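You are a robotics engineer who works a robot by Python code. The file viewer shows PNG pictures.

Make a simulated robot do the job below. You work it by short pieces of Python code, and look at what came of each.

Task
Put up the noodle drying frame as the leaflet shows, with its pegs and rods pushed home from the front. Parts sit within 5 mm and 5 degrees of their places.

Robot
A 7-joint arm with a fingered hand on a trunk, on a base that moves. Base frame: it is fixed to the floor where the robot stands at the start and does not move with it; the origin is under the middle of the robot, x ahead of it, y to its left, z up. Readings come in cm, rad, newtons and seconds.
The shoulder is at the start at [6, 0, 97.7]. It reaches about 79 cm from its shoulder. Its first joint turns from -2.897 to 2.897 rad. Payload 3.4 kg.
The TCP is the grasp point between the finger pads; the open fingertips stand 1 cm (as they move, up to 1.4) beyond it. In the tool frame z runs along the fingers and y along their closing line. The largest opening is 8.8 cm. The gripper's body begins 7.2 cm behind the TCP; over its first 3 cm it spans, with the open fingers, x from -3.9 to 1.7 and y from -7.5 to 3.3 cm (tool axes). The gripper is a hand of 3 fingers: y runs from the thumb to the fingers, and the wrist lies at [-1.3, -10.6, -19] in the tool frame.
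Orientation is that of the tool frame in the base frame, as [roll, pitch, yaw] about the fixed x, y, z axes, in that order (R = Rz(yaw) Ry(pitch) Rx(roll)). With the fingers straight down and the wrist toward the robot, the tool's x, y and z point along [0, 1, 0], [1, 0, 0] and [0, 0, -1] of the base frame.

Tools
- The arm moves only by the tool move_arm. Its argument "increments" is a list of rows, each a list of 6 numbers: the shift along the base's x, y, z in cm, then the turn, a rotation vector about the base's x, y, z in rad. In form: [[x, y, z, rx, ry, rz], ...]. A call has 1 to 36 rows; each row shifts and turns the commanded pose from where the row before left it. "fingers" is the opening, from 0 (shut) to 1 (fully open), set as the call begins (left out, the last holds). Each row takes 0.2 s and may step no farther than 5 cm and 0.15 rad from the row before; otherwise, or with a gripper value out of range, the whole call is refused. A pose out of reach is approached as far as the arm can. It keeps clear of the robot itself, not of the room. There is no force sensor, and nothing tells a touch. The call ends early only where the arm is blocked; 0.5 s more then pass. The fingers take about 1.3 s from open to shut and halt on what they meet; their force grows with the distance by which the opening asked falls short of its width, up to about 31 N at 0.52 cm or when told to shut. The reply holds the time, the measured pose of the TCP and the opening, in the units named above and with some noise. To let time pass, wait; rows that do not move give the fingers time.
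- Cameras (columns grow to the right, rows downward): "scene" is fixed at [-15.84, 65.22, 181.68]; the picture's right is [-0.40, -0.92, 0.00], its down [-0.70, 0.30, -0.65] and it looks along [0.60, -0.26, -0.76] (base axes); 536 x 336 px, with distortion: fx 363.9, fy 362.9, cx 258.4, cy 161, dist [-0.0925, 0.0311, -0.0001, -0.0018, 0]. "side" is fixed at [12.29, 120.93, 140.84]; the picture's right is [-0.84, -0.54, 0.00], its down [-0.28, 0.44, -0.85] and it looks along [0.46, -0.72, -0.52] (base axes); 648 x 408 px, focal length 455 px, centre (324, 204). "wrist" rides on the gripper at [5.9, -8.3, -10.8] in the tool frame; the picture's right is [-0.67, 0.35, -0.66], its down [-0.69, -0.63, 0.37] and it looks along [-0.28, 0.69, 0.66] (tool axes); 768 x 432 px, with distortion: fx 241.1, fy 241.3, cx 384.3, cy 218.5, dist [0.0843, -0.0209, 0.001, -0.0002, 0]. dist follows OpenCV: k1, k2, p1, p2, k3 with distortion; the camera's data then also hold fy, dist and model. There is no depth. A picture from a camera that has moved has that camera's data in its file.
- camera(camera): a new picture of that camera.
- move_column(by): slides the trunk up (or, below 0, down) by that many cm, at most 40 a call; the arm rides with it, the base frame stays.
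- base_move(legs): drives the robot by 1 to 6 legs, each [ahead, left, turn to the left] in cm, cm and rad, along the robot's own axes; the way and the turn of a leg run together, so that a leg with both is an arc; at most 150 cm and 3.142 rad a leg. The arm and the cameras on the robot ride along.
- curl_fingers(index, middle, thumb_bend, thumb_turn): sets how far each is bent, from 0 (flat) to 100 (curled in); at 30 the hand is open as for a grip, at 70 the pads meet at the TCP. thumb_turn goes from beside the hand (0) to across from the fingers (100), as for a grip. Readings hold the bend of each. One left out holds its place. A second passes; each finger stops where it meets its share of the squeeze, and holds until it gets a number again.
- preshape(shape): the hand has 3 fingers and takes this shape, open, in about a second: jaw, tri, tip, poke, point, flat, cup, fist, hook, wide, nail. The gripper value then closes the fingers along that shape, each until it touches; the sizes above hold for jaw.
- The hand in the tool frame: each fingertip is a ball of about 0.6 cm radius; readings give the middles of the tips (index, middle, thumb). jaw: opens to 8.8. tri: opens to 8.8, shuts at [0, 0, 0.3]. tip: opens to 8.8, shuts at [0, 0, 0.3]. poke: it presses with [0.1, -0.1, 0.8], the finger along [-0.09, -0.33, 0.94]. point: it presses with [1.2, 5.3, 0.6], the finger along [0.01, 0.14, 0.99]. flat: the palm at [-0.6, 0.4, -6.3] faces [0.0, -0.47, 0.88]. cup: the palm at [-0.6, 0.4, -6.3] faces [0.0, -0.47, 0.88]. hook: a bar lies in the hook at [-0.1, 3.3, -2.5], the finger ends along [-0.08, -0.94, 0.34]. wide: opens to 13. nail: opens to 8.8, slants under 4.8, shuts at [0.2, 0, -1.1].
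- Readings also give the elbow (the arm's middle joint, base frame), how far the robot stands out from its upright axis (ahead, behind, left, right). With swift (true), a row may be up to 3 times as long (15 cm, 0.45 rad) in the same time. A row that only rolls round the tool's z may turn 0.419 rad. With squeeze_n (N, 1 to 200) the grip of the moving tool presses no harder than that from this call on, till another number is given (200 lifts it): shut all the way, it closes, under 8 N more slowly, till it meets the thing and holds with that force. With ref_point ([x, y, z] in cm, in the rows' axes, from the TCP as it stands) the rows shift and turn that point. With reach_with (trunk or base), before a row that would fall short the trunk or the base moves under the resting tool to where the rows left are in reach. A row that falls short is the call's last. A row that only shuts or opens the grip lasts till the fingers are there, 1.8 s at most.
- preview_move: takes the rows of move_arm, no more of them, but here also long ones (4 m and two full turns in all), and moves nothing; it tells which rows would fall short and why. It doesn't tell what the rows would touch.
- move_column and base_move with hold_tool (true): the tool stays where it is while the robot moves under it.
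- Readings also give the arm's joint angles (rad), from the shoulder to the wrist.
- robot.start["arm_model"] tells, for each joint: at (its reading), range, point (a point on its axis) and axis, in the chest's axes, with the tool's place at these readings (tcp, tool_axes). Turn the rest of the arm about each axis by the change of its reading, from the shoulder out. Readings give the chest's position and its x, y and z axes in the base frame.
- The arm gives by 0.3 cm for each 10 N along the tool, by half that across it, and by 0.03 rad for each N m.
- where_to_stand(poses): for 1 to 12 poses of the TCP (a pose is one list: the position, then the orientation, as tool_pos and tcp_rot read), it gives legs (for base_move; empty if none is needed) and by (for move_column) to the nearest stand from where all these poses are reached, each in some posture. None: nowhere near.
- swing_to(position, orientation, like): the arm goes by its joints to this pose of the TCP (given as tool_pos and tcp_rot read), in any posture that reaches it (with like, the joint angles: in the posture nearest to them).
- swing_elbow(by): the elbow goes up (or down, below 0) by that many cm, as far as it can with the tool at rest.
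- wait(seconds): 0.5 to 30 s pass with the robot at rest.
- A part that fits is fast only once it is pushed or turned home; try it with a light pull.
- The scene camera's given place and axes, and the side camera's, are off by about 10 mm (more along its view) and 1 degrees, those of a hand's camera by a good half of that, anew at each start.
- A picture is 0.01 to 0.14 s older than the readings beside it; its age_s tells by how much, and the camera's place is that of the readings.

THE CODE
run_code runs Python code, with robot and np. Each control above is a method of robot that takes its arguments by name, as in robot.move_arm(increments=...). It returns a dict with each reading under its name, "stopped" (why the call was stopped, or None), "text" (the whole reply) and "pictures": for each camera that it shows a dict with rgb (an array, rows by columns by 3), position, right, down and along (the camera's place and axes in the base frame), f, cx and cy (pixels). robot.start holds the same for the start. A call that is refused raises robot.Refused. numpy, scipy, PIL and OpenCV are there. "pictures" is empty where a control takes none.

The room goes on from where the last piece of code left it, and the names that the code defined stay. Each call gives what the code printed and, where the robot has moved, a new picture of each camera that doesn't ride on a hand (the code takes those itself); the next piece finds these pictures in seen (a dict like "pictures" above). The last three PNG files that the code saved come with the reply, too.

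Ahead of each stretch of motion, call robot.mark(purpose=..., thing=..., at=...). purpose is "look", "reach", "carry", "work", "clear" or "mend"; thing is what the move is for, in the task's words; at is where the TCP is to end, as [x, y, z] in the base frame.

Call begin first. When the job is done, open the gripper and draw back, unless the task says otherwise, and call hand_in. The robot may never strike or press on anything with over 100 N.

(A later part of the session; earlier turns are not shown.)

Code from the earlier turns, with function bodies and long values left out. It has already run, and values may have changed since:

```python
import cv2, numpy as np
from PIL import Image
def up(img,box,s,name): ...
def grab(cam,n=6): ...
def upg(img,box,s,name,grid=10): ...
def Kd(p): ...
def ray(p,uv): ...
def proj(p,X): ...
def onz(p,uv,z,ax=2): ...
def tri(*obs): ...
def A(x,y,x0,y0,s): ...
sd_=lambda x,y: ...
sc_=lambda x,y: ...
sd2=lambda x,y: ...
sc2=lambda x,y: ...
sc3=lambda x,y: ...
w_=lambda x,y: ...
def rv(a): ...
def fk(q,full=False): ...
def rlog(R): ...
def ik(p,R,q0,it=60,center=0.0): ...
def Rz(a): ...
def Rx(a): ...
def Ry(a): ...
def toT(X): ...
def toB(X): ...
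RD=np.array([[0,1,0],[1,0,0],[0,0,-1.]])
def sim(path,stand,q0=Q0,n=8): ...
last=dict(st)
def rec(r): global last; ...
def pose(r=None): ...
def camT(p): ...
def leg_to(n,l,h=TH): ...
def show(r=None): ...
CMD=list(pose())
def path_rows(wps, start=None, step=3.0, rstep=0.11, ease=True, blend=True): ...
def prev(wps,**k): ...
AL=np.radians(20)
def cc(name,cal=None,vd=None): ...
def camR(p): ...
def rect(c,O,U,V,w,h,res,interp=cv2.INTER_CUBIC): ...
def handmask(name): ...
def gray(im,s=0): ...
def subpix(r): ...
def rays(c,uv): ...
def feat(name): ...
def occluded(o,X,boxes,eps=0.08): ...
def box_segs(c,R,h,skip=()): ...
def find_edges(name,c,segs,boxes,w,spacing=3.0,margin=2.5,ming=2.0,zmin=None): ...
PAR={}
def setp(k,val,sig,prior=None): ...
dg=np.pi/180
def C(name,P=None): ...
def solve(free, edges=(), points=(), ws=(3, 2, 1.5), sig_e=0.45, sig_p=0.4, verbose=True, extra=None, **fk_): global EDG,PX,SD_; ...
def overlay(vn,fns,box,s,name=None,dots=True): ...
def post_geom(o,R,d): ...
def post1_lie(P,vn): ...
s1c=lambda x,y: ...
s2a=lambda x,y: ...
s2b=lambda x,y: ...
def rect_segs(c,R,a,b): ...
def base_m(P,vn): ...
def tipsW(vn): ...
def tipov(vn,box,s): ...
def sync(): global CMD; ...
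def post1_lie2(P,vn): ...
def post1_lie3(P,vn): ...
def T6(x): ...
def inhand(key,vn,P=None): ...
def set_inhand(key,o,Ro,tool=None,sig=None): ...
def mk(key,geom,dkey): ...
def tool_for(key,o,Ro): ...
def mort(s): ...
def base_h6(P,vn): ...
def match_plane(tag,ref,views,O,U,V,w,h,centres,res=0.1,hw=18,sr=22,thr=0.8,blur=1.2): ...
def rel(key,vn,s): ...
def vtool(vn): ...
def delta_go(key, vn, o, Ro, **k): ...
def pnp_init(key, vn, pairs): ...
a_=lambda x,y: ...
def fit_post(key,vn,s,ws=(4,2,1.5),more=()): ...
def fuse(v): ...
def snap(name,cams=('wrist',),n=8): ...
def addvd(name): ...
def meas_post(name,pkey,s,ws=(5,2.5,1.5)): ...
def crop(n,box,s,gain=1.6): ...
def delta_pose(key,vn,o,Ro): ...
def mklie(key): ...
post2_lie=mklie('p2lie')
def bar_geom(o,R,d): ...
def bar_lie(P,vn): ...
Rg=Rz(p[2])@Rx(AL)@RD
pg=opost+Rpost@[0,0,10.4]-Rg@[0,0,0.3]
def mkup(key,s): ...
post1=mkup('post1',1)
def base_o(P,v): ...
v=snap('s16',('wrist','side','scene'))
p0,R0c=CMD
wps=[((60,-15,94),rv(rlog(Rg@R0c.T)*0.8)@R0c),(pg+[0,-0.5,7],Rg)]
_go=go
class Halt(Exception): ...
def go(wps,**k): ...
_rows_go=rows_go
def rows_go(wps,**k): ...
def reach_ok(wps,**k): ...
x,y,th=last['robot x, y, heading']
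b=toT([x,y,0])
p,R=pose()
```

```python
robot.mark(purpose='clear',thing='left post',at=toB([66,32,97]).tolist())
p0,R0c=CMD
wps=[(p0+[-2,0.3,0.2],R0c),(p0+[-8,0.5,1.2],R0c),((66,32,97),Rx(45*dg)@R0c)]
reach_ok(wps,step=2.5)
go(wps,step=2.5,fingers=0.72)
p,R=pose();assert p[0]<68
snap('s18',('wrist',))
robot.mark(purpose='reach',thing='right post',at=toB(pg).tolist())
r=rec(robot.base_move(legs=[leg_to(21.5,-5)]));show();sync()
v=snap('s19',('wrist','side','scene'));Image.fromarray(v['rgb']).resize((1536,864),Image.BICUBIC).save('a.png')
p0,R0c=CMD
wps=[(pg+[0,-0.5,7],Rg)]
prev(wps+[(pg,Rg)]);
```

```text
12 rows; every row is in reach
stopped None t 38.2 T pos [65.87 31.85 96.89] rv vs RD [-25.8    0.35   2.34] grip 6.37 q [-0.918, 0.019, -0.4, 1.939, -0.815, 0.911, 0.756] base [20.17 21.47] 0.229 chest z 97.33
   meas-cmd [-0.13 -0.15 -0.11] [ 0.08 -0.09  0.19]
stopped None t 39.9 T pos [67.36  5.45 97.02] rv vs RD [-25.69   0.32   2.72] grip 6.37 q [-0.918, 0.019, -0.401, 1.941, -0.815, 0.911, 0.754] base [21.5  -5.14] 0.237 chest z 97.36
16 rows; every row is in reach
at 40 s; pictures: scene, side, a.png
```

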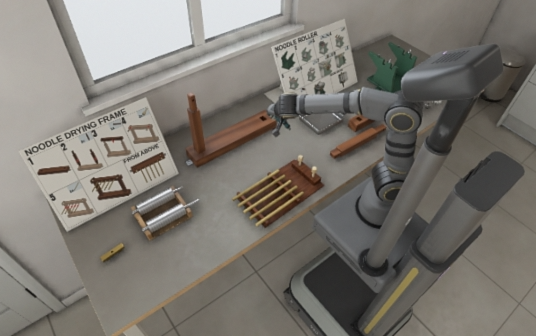

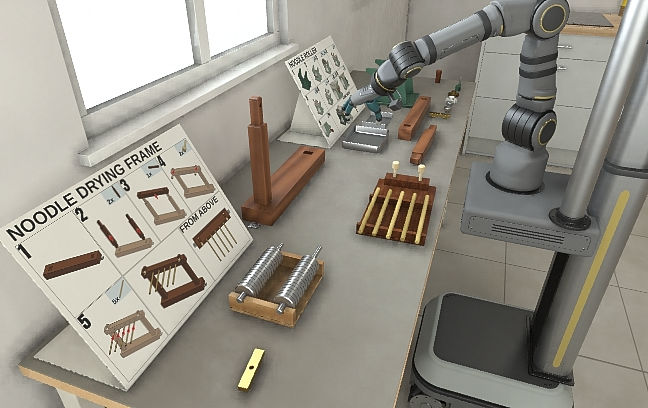

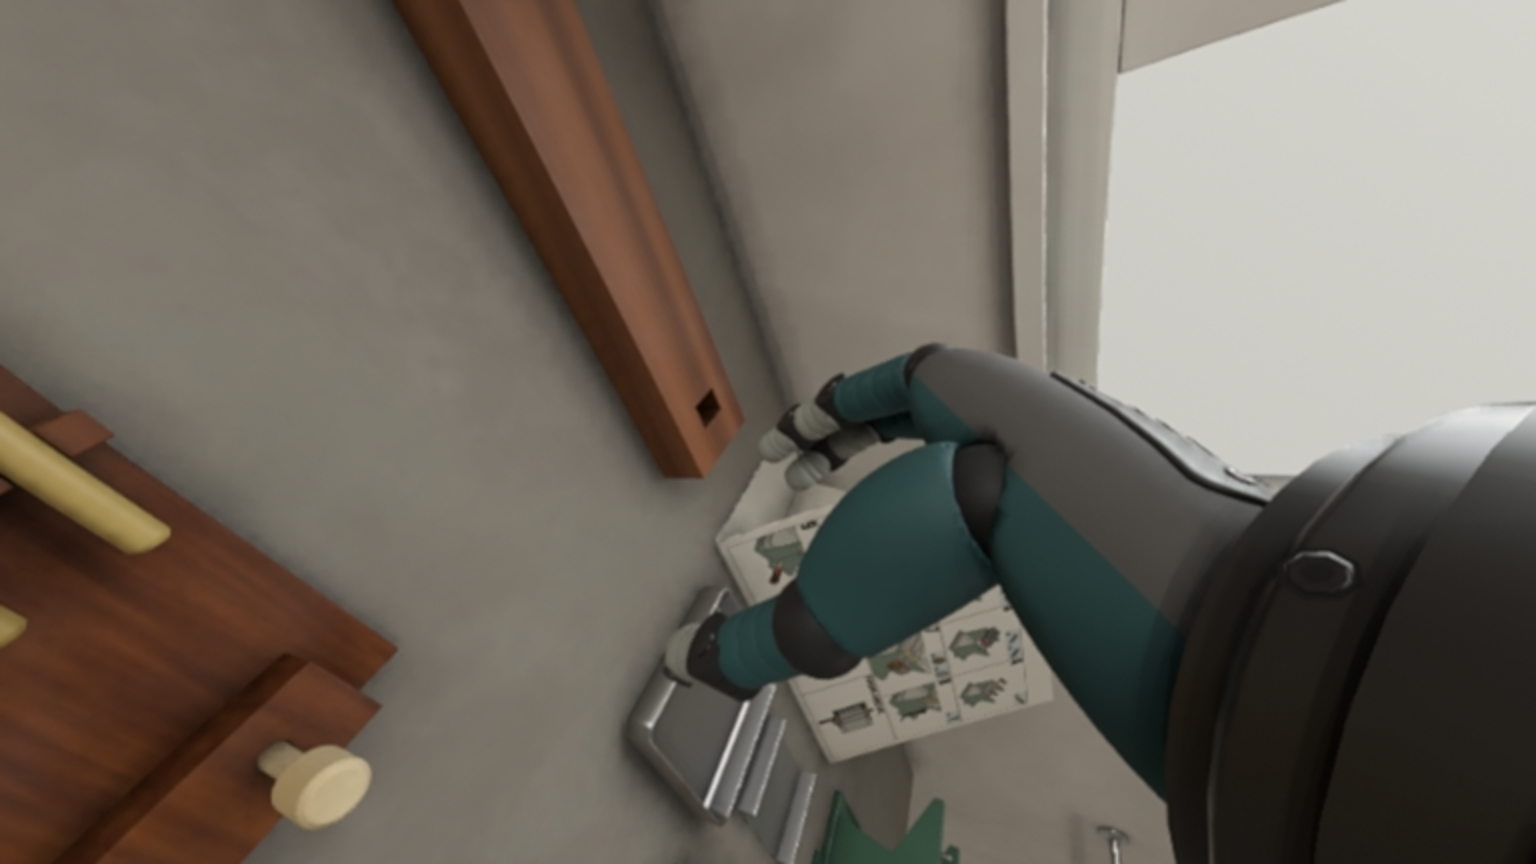

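```python
go([(pg+[0,0,10],Rg),(pg+[0,0,5.5],Rg)],step=3)
snap('s20',('wrist','side'))
solve(['p2lie'],edges=[('s20_wr',post2_lie)],ws=(8,4,2))
print(PAR['p2lie'][2]/dg)
overlay('s20_wr',[post2_lie,bar_lie],(0,0,768,432),2,'a.png');
```

```text
stopped None t 44.3 T pos [ 54.76 -25.3   85.03] rv vs RD [19.88 -0.4  -2.8 ] grip 6.37 q [-0.831, -1.126, -1.55, 2.194, -0.684, 0.75, -0.255] base [21.5  -5.14] 0.237 chest z 97.24
   meas-cmd [-0.06  0.14 -0.26] [-0.11  0.09  0.18]
s20_wr:p2lie n181 0.38
p2lie [ 55.45 -14.75  -0.05] +- [0.   0.01 0.  ]
-2.904497903045071
at 44 s; pictures: scene, side, a.png
```

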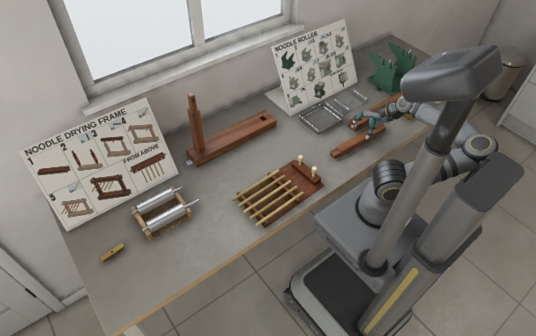

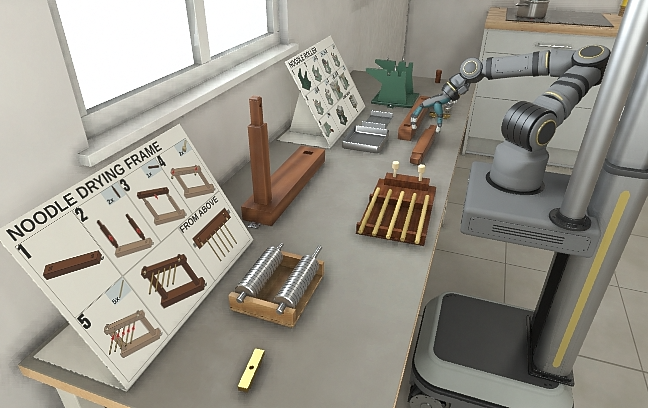

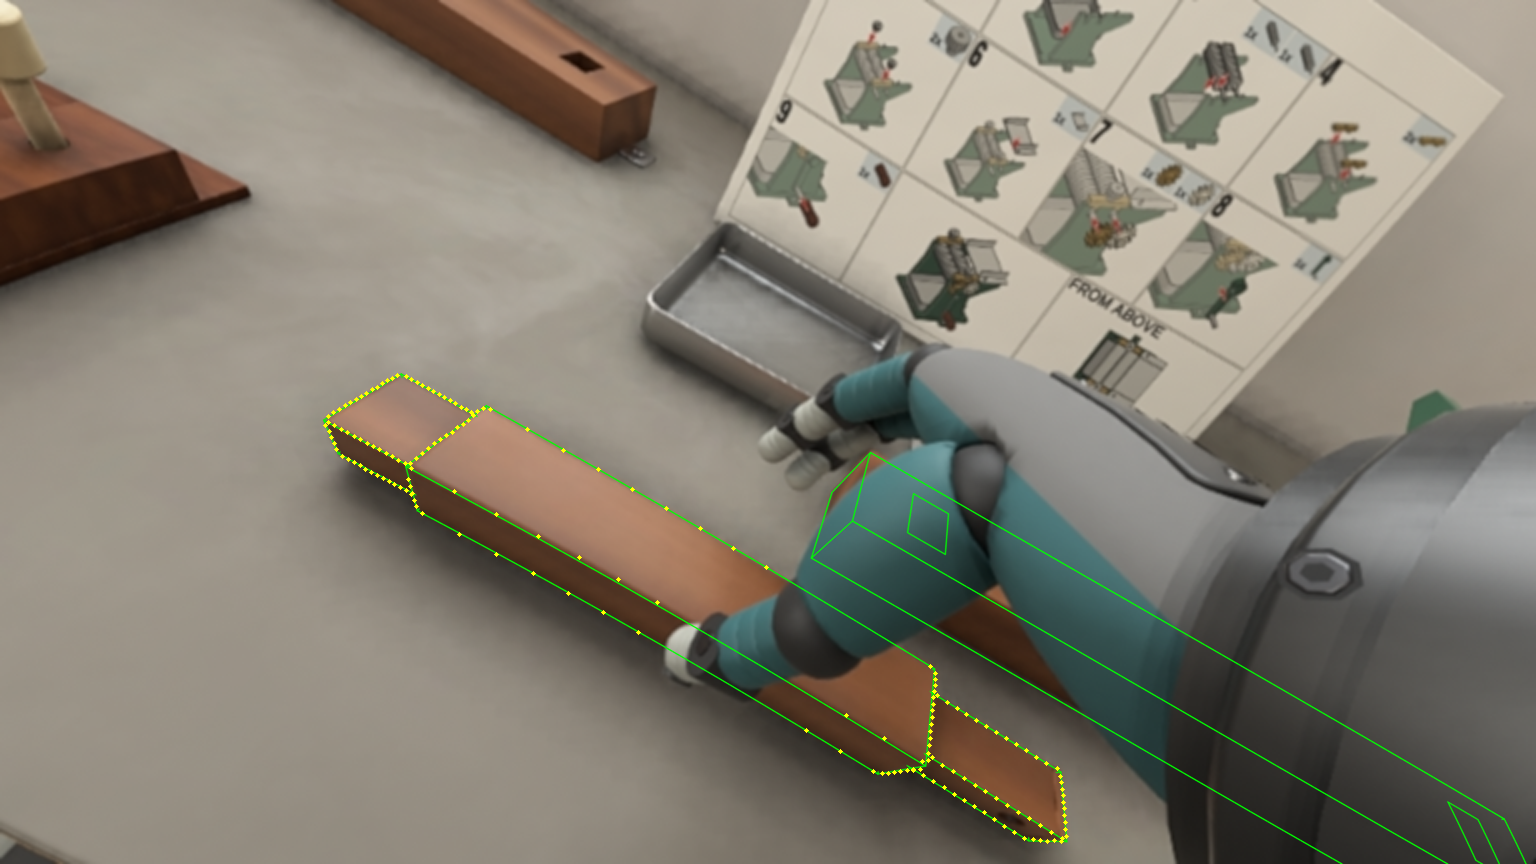

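```python
def bar_pt(x,y,z):
    p=PAR['barlie'];return np.array([p[0],p[1],PAR['ztab'][0]])+Rz(p[2])@[x,y,z]
im=crop('s20_wr',(440,280,560,400),8,2.5).copy();c=C('s20_wr')
for y in(10,5,0):
    q=(proj(c,bar_pt(-2.22,y,2))[0]-[440,280]+.5)*8;cv2.circle(im,(int(q[0]),int(q[1])),22,(0,255,0),1)
Image.fromarray(im).save('a.png')
ims=[]
for vn in('s0_sc','s16_sc','s19_sc','s0_si','s19_si','s0_wr','s19_wr'):
    im,_=rect(C(vn),bar_pt(-2.22,20,5),Rz(PAR['barlie'][2])@[0,-1,0],[0,0,-1],40,6,0.04);ims.append(np.clip(im*2.,0,255).astype(np.uint8))
Image.fromarray(np.vstack(ims)).save('b.png')
```

```text
at 44 s; pictures: a.png, b.png
```

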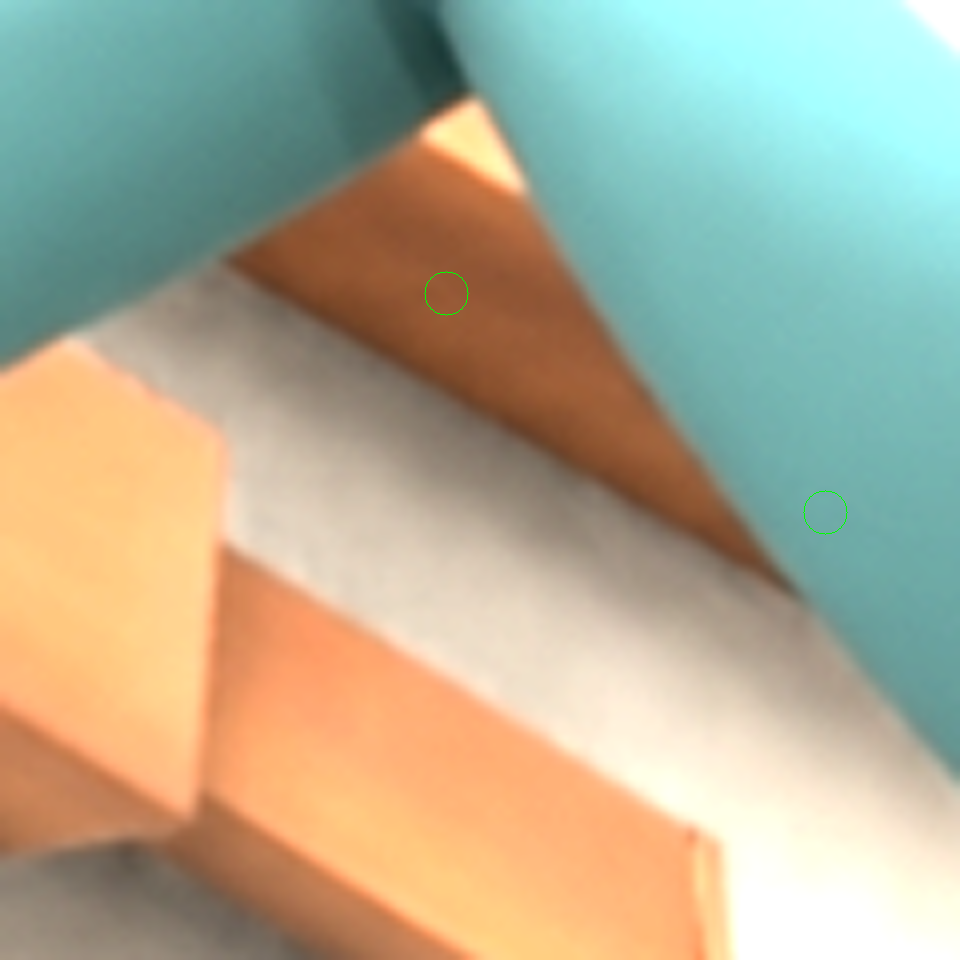

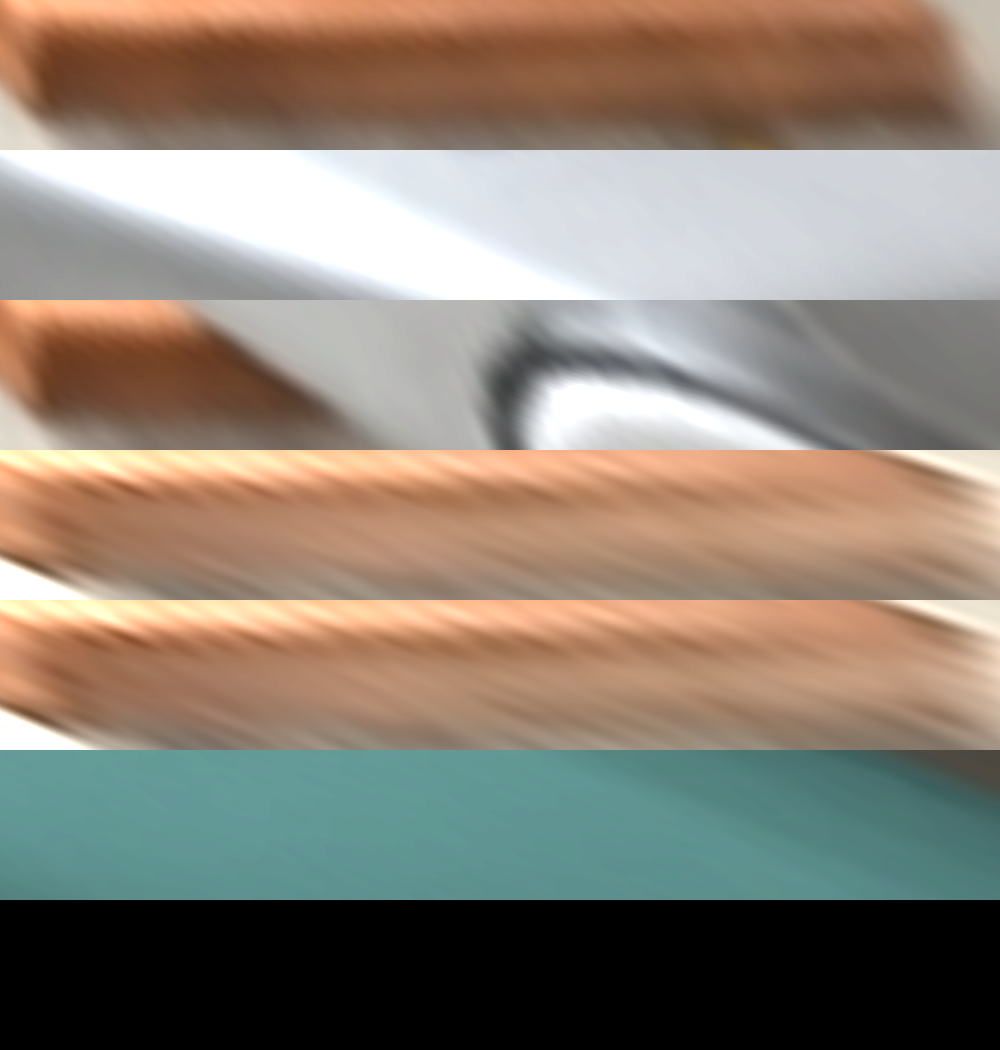

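```python
p=PAR['p2lie'];Rpost=Rz(p[2])@Rx(np.pi/2);opost=np.array([p[0],p[1],PAR['ztab'][0]+PAR['d_post'][1]/2])
Rg=Rz(p[2])@Rx(AL)@RD;pg=opost+Rpost@[0,0,10.4]-Rg@[0,0,0.3]+[0,0,0.1];print(pg)
m,Rm=mort(-1)
CMD=list(vtool('s20_wr'))
set_inhand('hp',opost,Rpost,(pg,Rg))
pe,Re=tool_for('hp',m+[0,0,3.2+1.5],Rm)
Rmid=rv(rlog(Re@Rg.T)*0.7)@Rg
reach_ok([(pg,Rg),(pg+[0,0,10],Rg),((66,-12,102),Rmid),(pe+[-4,0,3],Re),(pe,Re),(pe-[0,0,5],Re),(pe+[0,4.5,-4.5],Re)],step=4,rstep=.14)
go([(pg,Rg)],step=0.9)
snap('s21',('wrist',))
setp('p2lie2',PAR['p2lie'],np.array([3,3,.2]));post2_lie2=mklie('p2lie2')
solve(['p2lie2'],edges=[('s21_wr',post2_lie2)],ws=(8,4,2))
overlay('s21_wr',[post2_lie2,bar_lie],(0,0,768,432),2,'a.png');
```

```text
[ 54.92 -25.24  79.89]
22 rows; every row is in reach
stopped None t 46.3 T pos [ 55.02 -25.11  79.99] rv vs RD [19.88 -0.4  -2.8 ] grip 6.37 q [-0.895, -1.175, -1.71, 2.21, -0.789, 0.639, -0.269] base [21.5  -5.14] 0.237 chest z 97.28
   meas-cmd [0.1  0.13 0.1 ] [-0.11  0.09  0.09]
s21_wr:p2lie2 n154 0.36
p2lie2 [ 55.45 -14.68  -0.05] +- [0. 0. 0.]
at 46 s; pictures: scene, side, a.png
```

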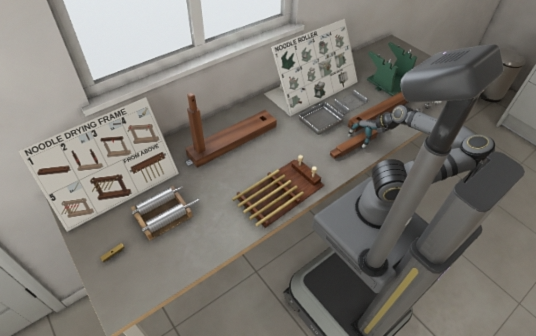

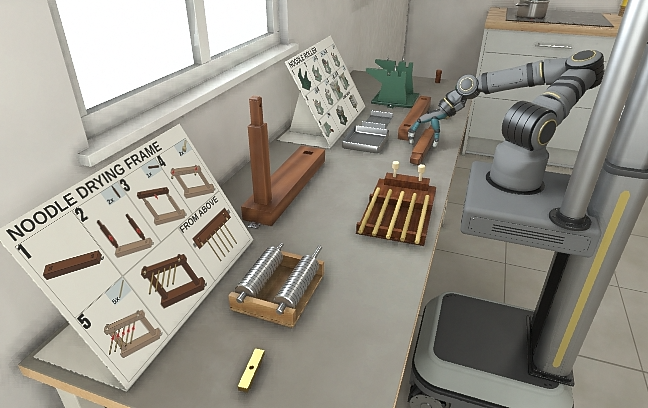

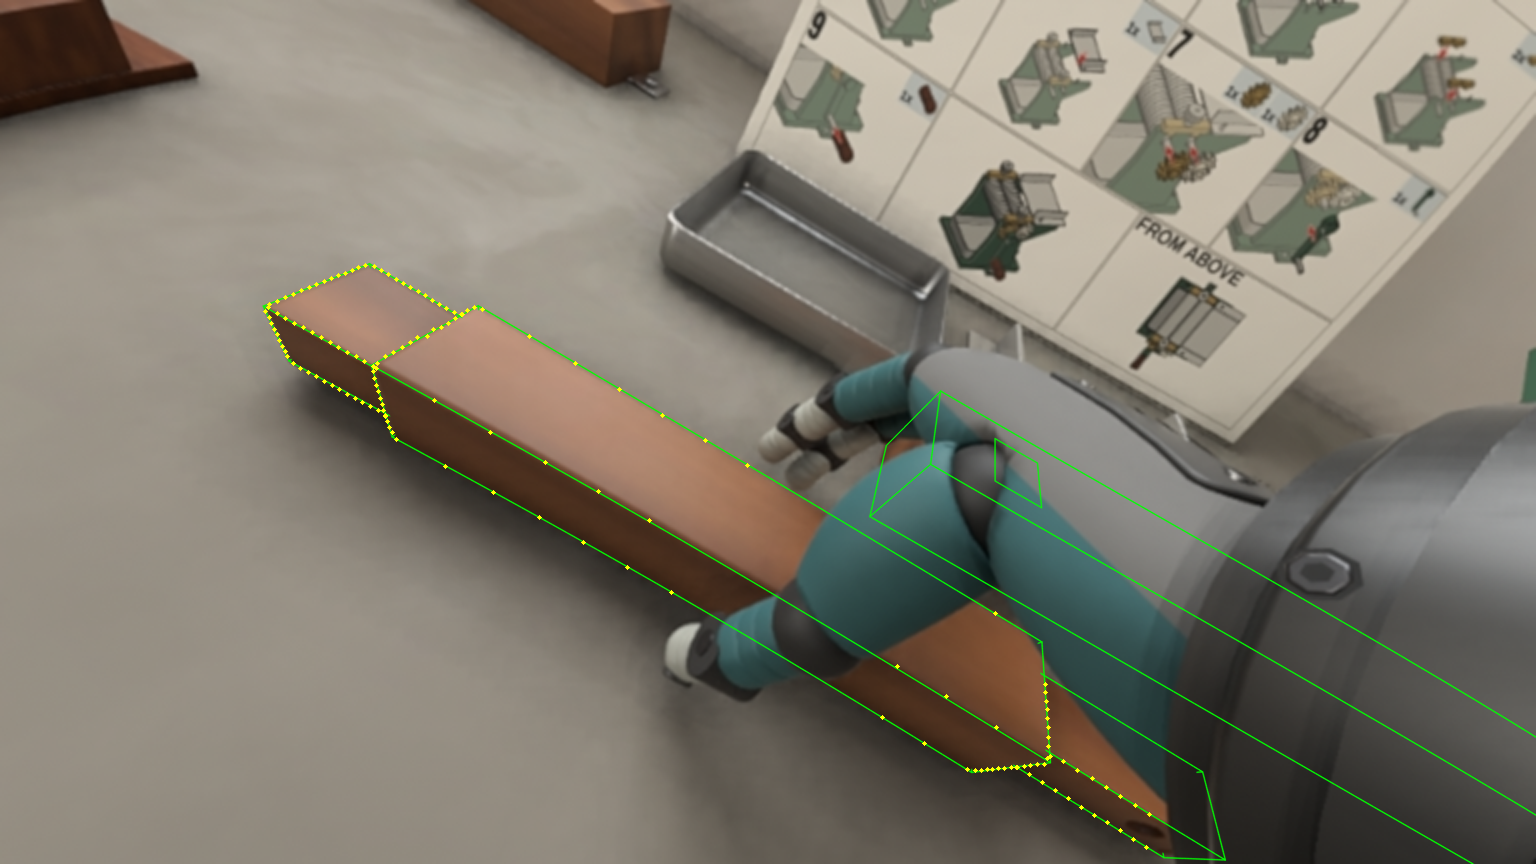

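```python
rows_go([tuple(CMD)]*3,fingers=0.0,squeeze_n=20);print(last['fingertips'])
snap('s22',('wrist',))
p=PAR['p2lie2'];set_inhand('h22',np.array([p[0],p[1],opost[2]]),Rz(p[2])@Rx(np.pi/2),vtool('s22_wr'));h22=mk('h22',post_geom,'d_post')
solve(['h22'],edges=[('s22_wr',h22)],ws=(6,3,1.5))
assert 2<last['grip_width']<3.6 and np.abs(PAR['h22'][3:]).max()<0.06
pe,Re=tool_for('h22',m+[0,0,3.2+1.8],Rm)
p0,R0c=CMD;Rmid=rv(rlog(Re@R0c.T)*0.7)@R0c
wps=[(p0+[0,0,3],R0c),(p0+[0,0,10],R0c),((66,-12,102),Rmid),(pe+[-4,0,3],Re),(pe+[0,0,1.5],Re),(pe,Re)]
reach_ok(wps,step=2.6)
robot.mark(purpose='carry',thing='right post',at=toB(pe-[0,0,5]).tolist())
go(wps,step=2.6)
key,vn=meas_post('s23','h22',-1,ws=(10,6,3,1.5))
```

```text
stopped None t 48.8 T pos [ 55.07 -25.09  79.98] rv vs RD [19.88 -0.4  -2.8 ] grip 2.48 q [-0.899, -1.175, -1.71, 2.21, -0.789, 0.637, -0.267] base [21.5  -5.14] 0.237 chest z 97.28
   meas-cmd [0.15 0.15 0.09] [-0.11  0.09  0.09]
[[0.41, 1.64, 0.29], [-0.9, 1.61, 0.28], [0.01, -2.53, 0.21]]
s22_wr:h22 n157 0.31
h22 [ 9.62 -0.18  3.95  0.12 -0.08  0.3 ] +- [0.01 0.01 0.02 0.14 0.08 0.06]
26 rows; every row is in reach
stopped None t 55.4 T pos [86.07 -0.67 97.58] rv vs RD [-70.24  -0.11   0.29] grip 2.33 q [-0.579, 0.881, -0.314, 1.026, -1.147, 1.138, 0.426] base [21.5  -5.14] 0.237 chest z 97.27
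   meas-cmd [0.08 0.2  0.23] [-0.21 -0.24  0.07]
[[0.49, 1.47, 0.46], [-1.04, 1.58, 0.26], [0.01, -2.53, 0.21]]
s23_wr:fp n148 0.41; s23_wr:fb n69 0.21
hs23 [ 9.54 -0.2   4.03  0.58 -0.1   0.06] +- [0.01 0.01 0.02 0.16 0.1  0.07]
vd_s23_wr [ 0.   -0.03  0.   -0.03 -0.03  0.04] +- [0.02 0.02 0.02 0.05 0.05 0.05]
tip-mortise [ 0.13 -0.12  2.03] tilt deg [-0.32 -0.1  -0.47]
at 55 s; pictures: scene, side, a.png
```

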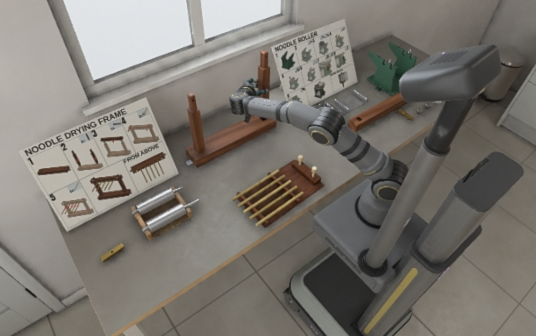

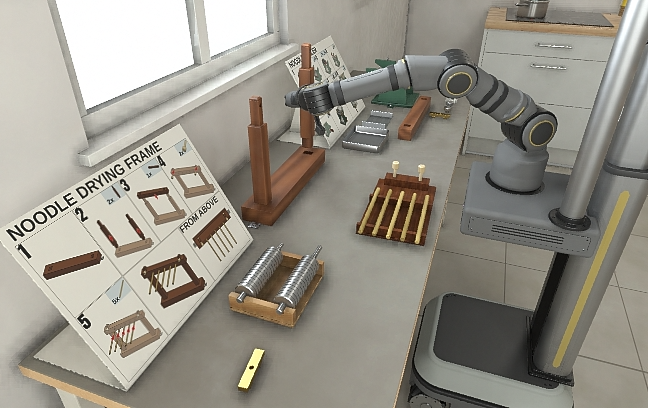

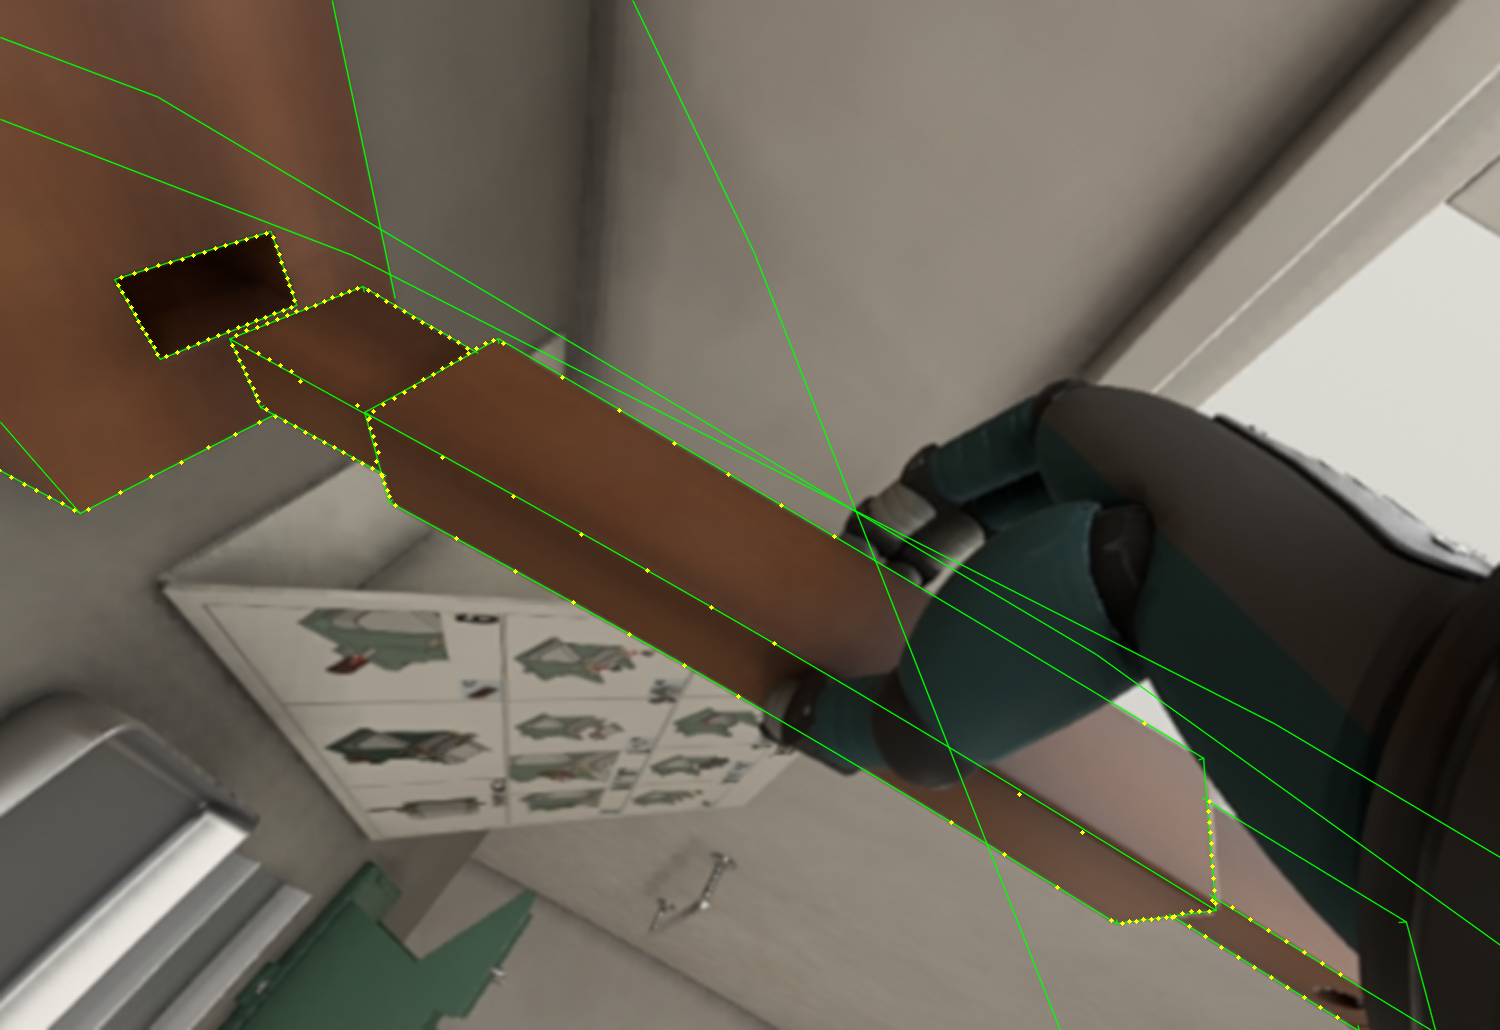

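```python
def overlay(vn,fns,box,s,name=None,dots=True,gain=1.0):
    c=C(vn);x0,y0,x1,y1=box
    im=cv2.resize(np.clip(c['rgb'][y0:y1,x0:x1]*float(gain),0,255).astype(np.uint8),None,fx=s,fy=s,interpolation=cv2.INTER_CUBIC).copy()
    f=lambda p:((p-[x0,y0]+.5)*s-.5)
    for fn in fns:
        segs,boxes=fn(PAR,vn)
        for a,b in segs:
            X=a+np.linspace(0,1,40)[:,None]*(b-a);cm=(X-c['position'])@c['R']
            ok=~occluded(c['position'],X,boxes)&(cm[:,2]>2)&(np.hypot(cm[:,0],cm[:,1])<1.8*cm[:,2]);p=f(proj(c,X))
            for i in range(39):
                if ok[i] and ok[i+1] and np.abs(p[i:i+2]).max()<1e4: cv2.line(im,tuple((p[i]*16).astype(int).tolist()),tuple((p[i+1]*16).astype(int).tolist()),(0,255,0),1,cv2.LINE_AA,4)
        if dots:
            for e in globals().get('EDG',{}).get((vn,fn.__name__),[]): cv2.circle(im,tuple(f(e[2:4]).round().astype(int).tolist()),2,(255,255,0),-1)
    if name: Image.fromarray(im).save(name)
    return im
rows_go([delta_pose(key,vn,m+[0,0,3.2+h],Rm) for h in(1.5,1.0,0.55,0.3)])
key,vn=meas_post('s24',key,-1,ws=(6,3,1.5))
```

```text
stopped None t 56.6 T pos [85.82 -0.67 95.82] rv vs RD [-69.67  -0.34   0.74] grip 2.33 q [-0.592, 0.883, -0.321, 1.08, -1.159, 1.114, 0.482] base [21.5  -5.14] 0.237 chest z 97.27
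   meas-cmd [-0.05  0.15  0.19] [ 0.04 -0.27  0.06]
[[0.49, 1.47, 0.46], [-1.04, 1.58, 0.26], [0.01, -2.53, 0.21]]
s24_wr:fp n153 0.33; s24_wr:fb n46 0.09
hs24 [ 9.55 -0.19  4.04 -0.08 -0.06  0.01] +- [0.01 0.01 0.02 0.15 0.09 0.07]
vd_s24_wr [-0.04 -0.11  0.03 -0.03  0.01  0.01] +- [0.02 0.02 0.02 0.05 0.05 0.05]
tip-mortise [-0.14  0.01  0.31] tilt deg [ 0.12 -0.11  0.09]
at 57 s; pictures: scene, side, a.png
```

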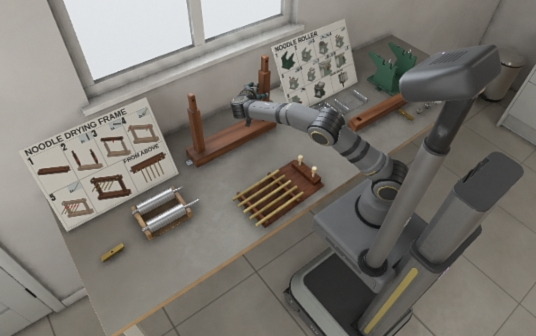

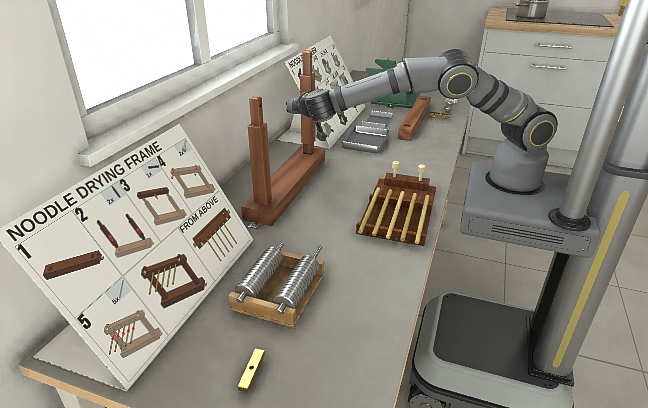

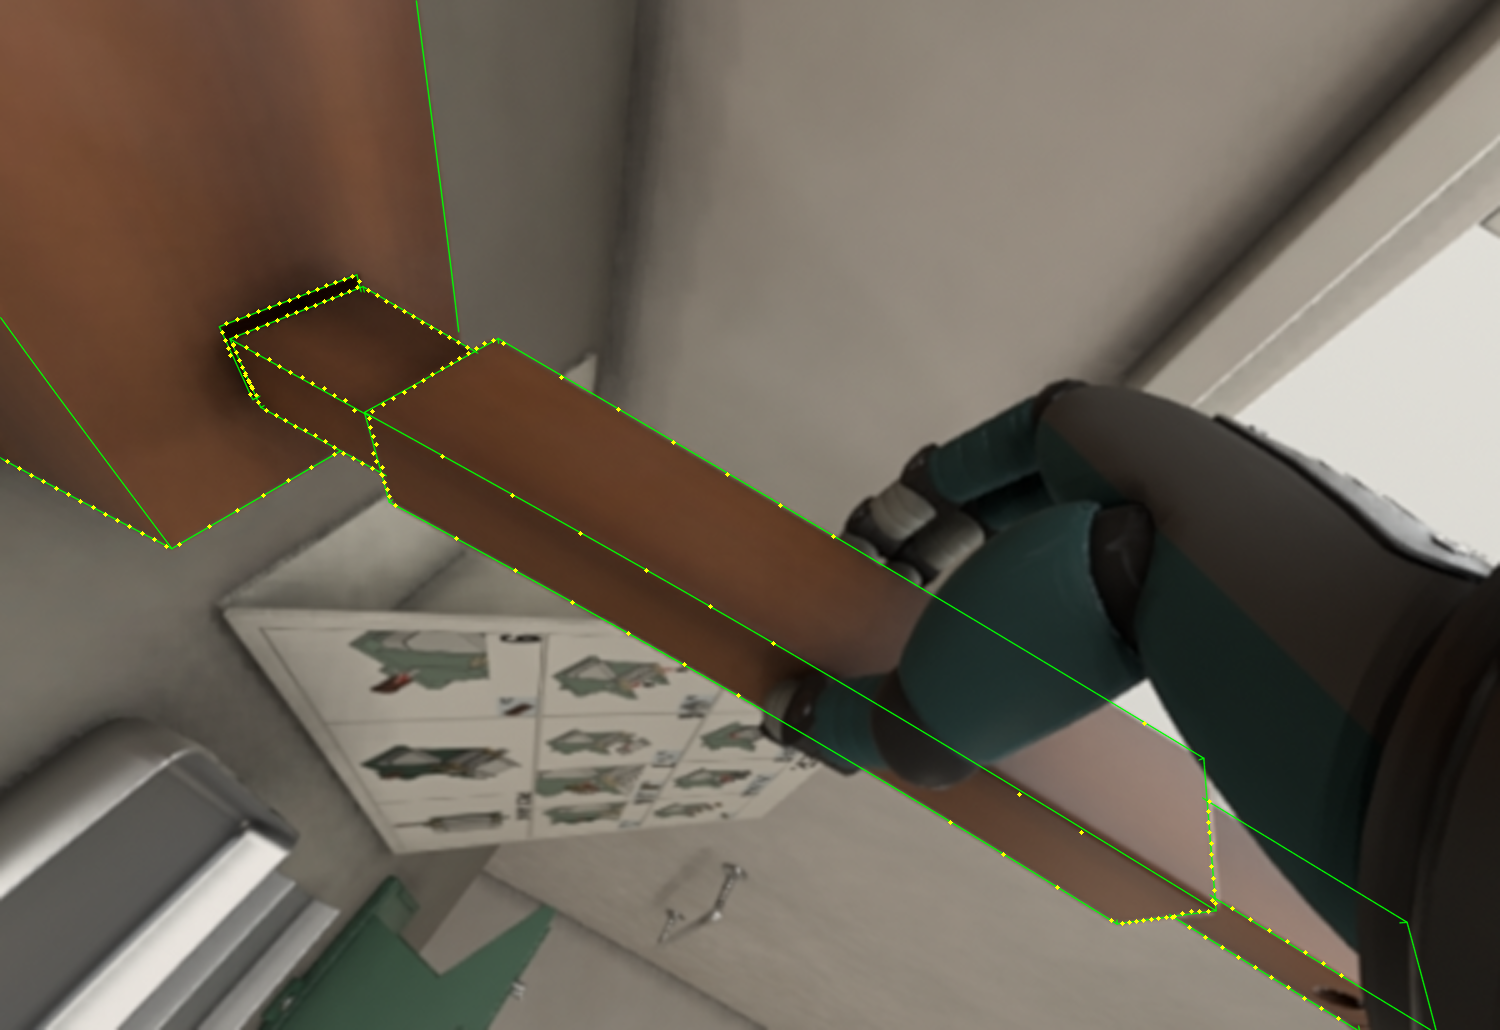

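```python
rows_go([delta_pose(key,vn,m+[0.02,0,3.2+h],Rm) for h in(0.22,0.05,-0.2,-0.4)])
key,vn=meas_post('s25',key,-1,ws=(6,3,1.5))
```

```text
stopped None t 57.8 T pos [86.18 -0.71 95.11] rv vs RD [-69.67  -0.23   0.76] grip 2.33 q [-0.586, 0.904, -0.321, 1.068, -1.159, 1.108, 0.49] base [21.5  -5.14] 0.237 chest z 97.27
   meas-cmd [0.12 0.09 0.19] [ 0.16 -0.28  0.12]
[[0.49, 1.47, 0.46], [-1.04, 1.58, 0.26], [0.01, -2.53, 0.21]]
s25_wr:fp n122 0.31; s25_wr:fb n46 0.23
hs25 [ 9.57 -0.23  4.11 -0.14 -0.3  -0.22] +- [0.01 0.02 0.04 0.16 0.17 0.09]
vd_s25_wr [-0.04 -0.13 -0.02  0.   -0.01 -0.01] +- [0.02 0.03 0.02 0.05 0.05 0.05]
tip-mortise [ 0.08 -0.09 -0.49] tilt deg [-0.17  0.17  0.28]
at 58 s; pictures: scene, side, a.png
```

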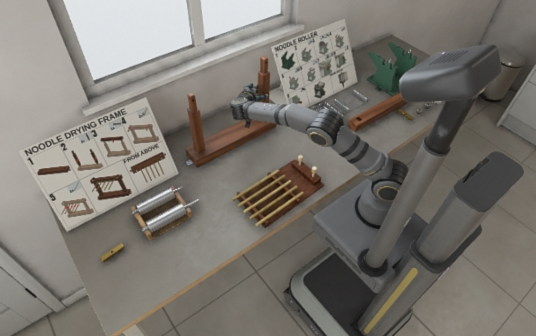

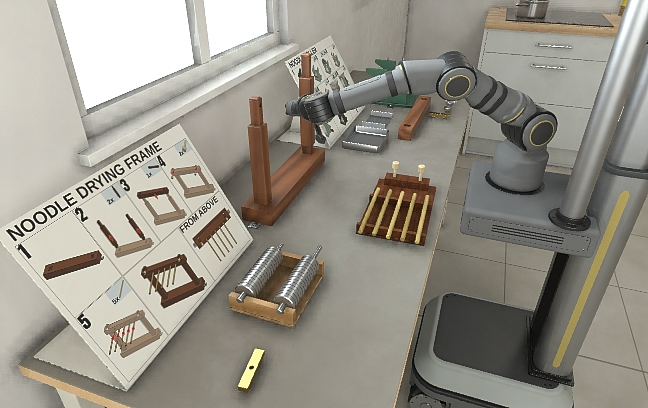

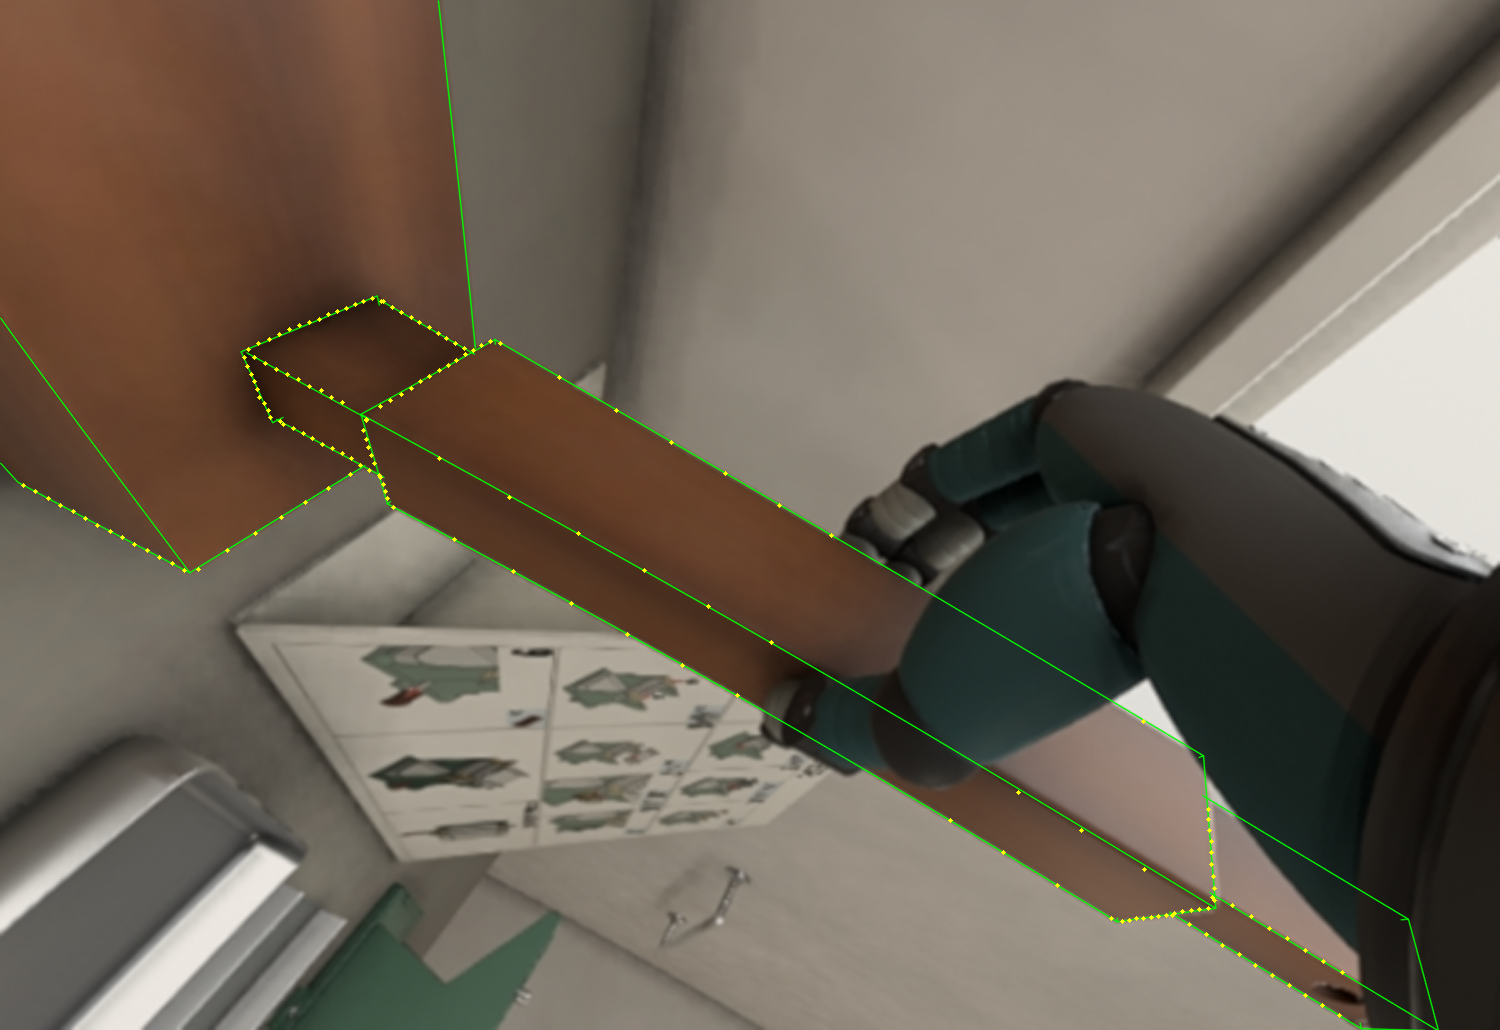

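```python
robot.mark(purpose='work',thing='right post',at=toB(CMD[0]-[0,0,2.7]).tolist())
go([(CMD[0]+[-0.08,0.03,-3.25],None)],step=0.45,squeeze=31)
key,vn=meas_post('s26',key,-1,ws=(7,4,2.5,1.5))
```

```text
stopped None t 59.9 T pos [86.   -0.55 92.32] rv vs RD [-69.96  -0.75   0.43] grip 1.84 q [-0.599, 0.949, -0.332, 1.093, -1.175, 1.091, 0.569] base [21.5  -5.14] 0.237 chest z 97.45
   meas-cmd [0.02 0.22 0.65] [-0.13 -0.86  0.14]
[[0.49, 1.47, 0.46], [-1.09, 1.5, 0.22], [-0.15, -2.37, 0.21]]
s26_wr:fp n91 0.22; s26_wr:fb n22 0.07
hs26 [ 9.35 -0.24  4.09  0.18  0.16 -0.1 ] +- [0.01 0.03 0.06 0.19 0.25 0.13]
vd_s26_wr [-0.07 -0.05  0.02 -0.02  0.02  0.01] +- [0.02 0.04 0.02 0.06 0.05 0.06]
tip-mortise [ 0.03 -0.01 -3.08] tilt deg [-0.19 -0.19  0.18]
at 60 s; pictures: scene, side, a.png
```

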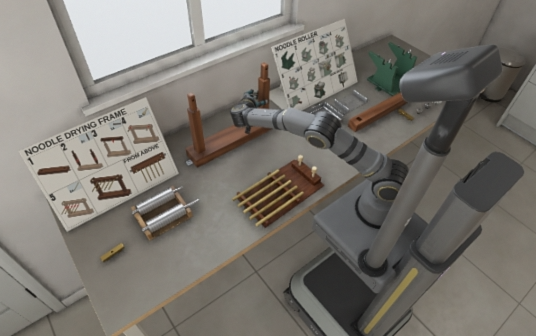

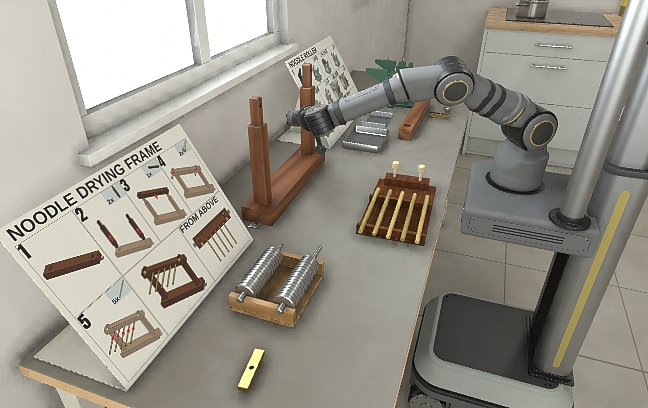

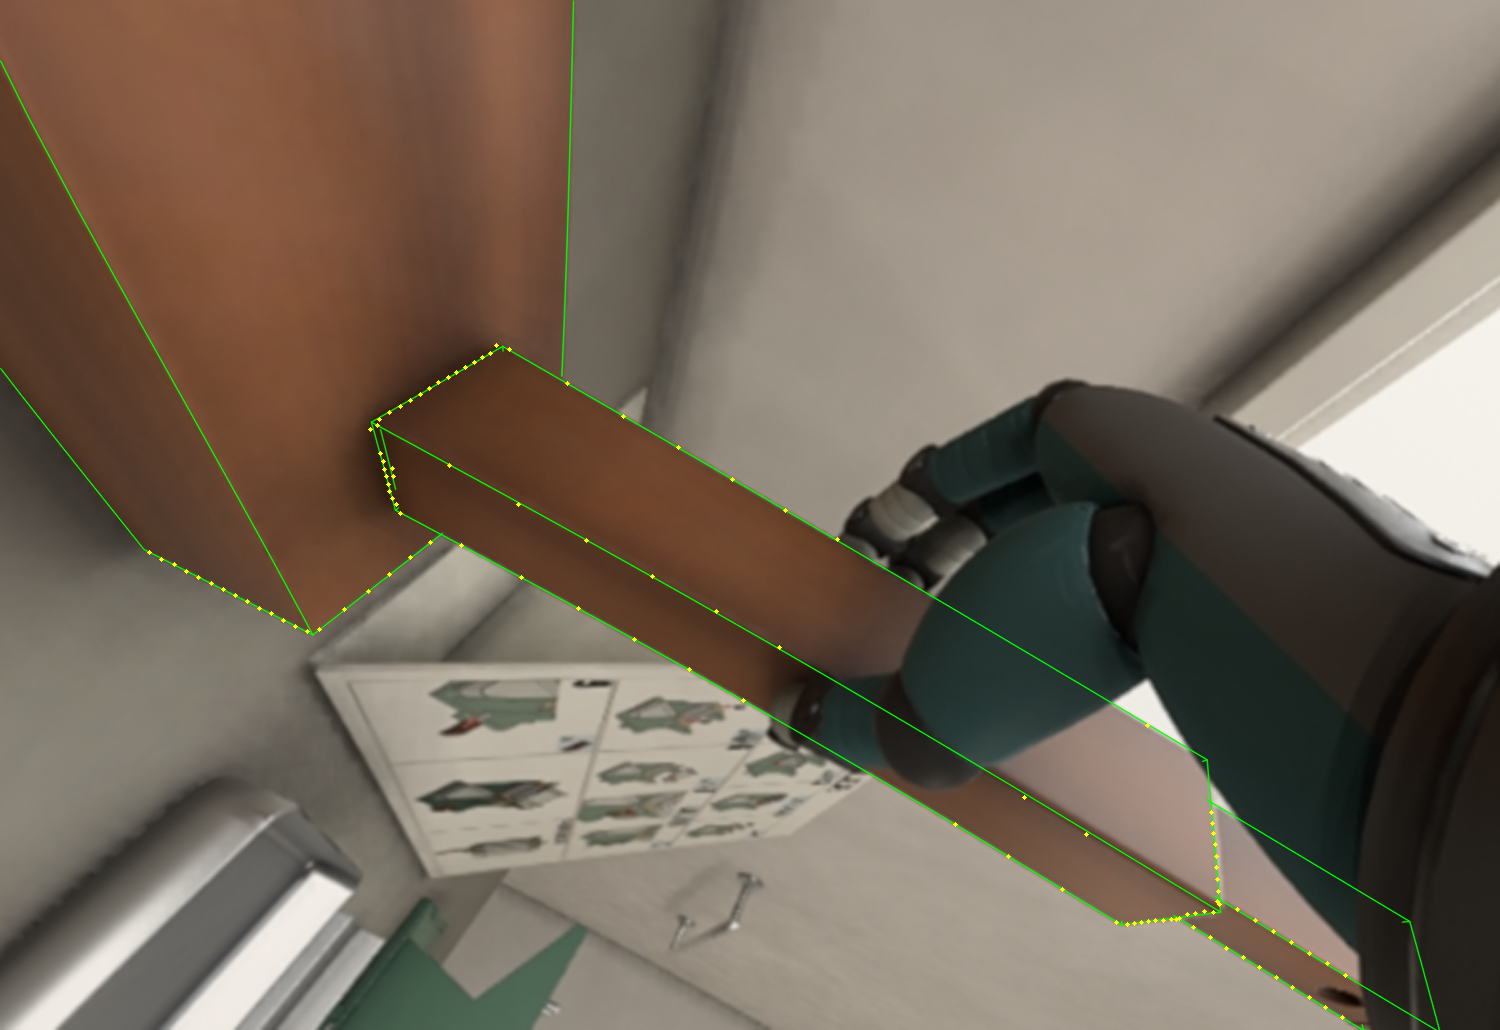

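```python
go([(CMD[0]+[0,0,1.05],None)],step=0.4,extra=1)
key,vn=meas_post('s27',key,-1,ws=(5,2.5,1.5))
```

```text
stopped None t 61.3 T pos [85.95 -0.6  92.85] rv vs RD [-69.73  -0.53   0.74] grip 1.83 q [-0.599, 0.932, -0.33, 1.096, -1.168, 1.094, 0.548] base [21.5  -5.14] 0.237 chest z 97.29
   meas-cmd [-0.03  0.17  0.13] [ 0.1  -0.52  0.26]
[[0.6, 1.49, 0.38], [-1.09, 1.5, 0.22], [-0.1, -2.57, 0.28]]
s27_wr:fp n93 0.21; s27_wr:fb n36 0.29
hs27 [ 9.48 -0.12  4.18 -0.21 -0.39  0.78] +- [0.01 0.03 0.05 0.18 0.25 0.13]
vd_s27_wr [-0.09 -0.05 -0.17 -0.   -0.02  0.02] +- [0.02 0.03 0.02 0.06 0.05 0.06]
tip-mortise [ 0.05 -0.06 -2.86] tilt deg [-0.42 -0.76  0.12]
at 61 s; pictures: scene, side, a.png
```

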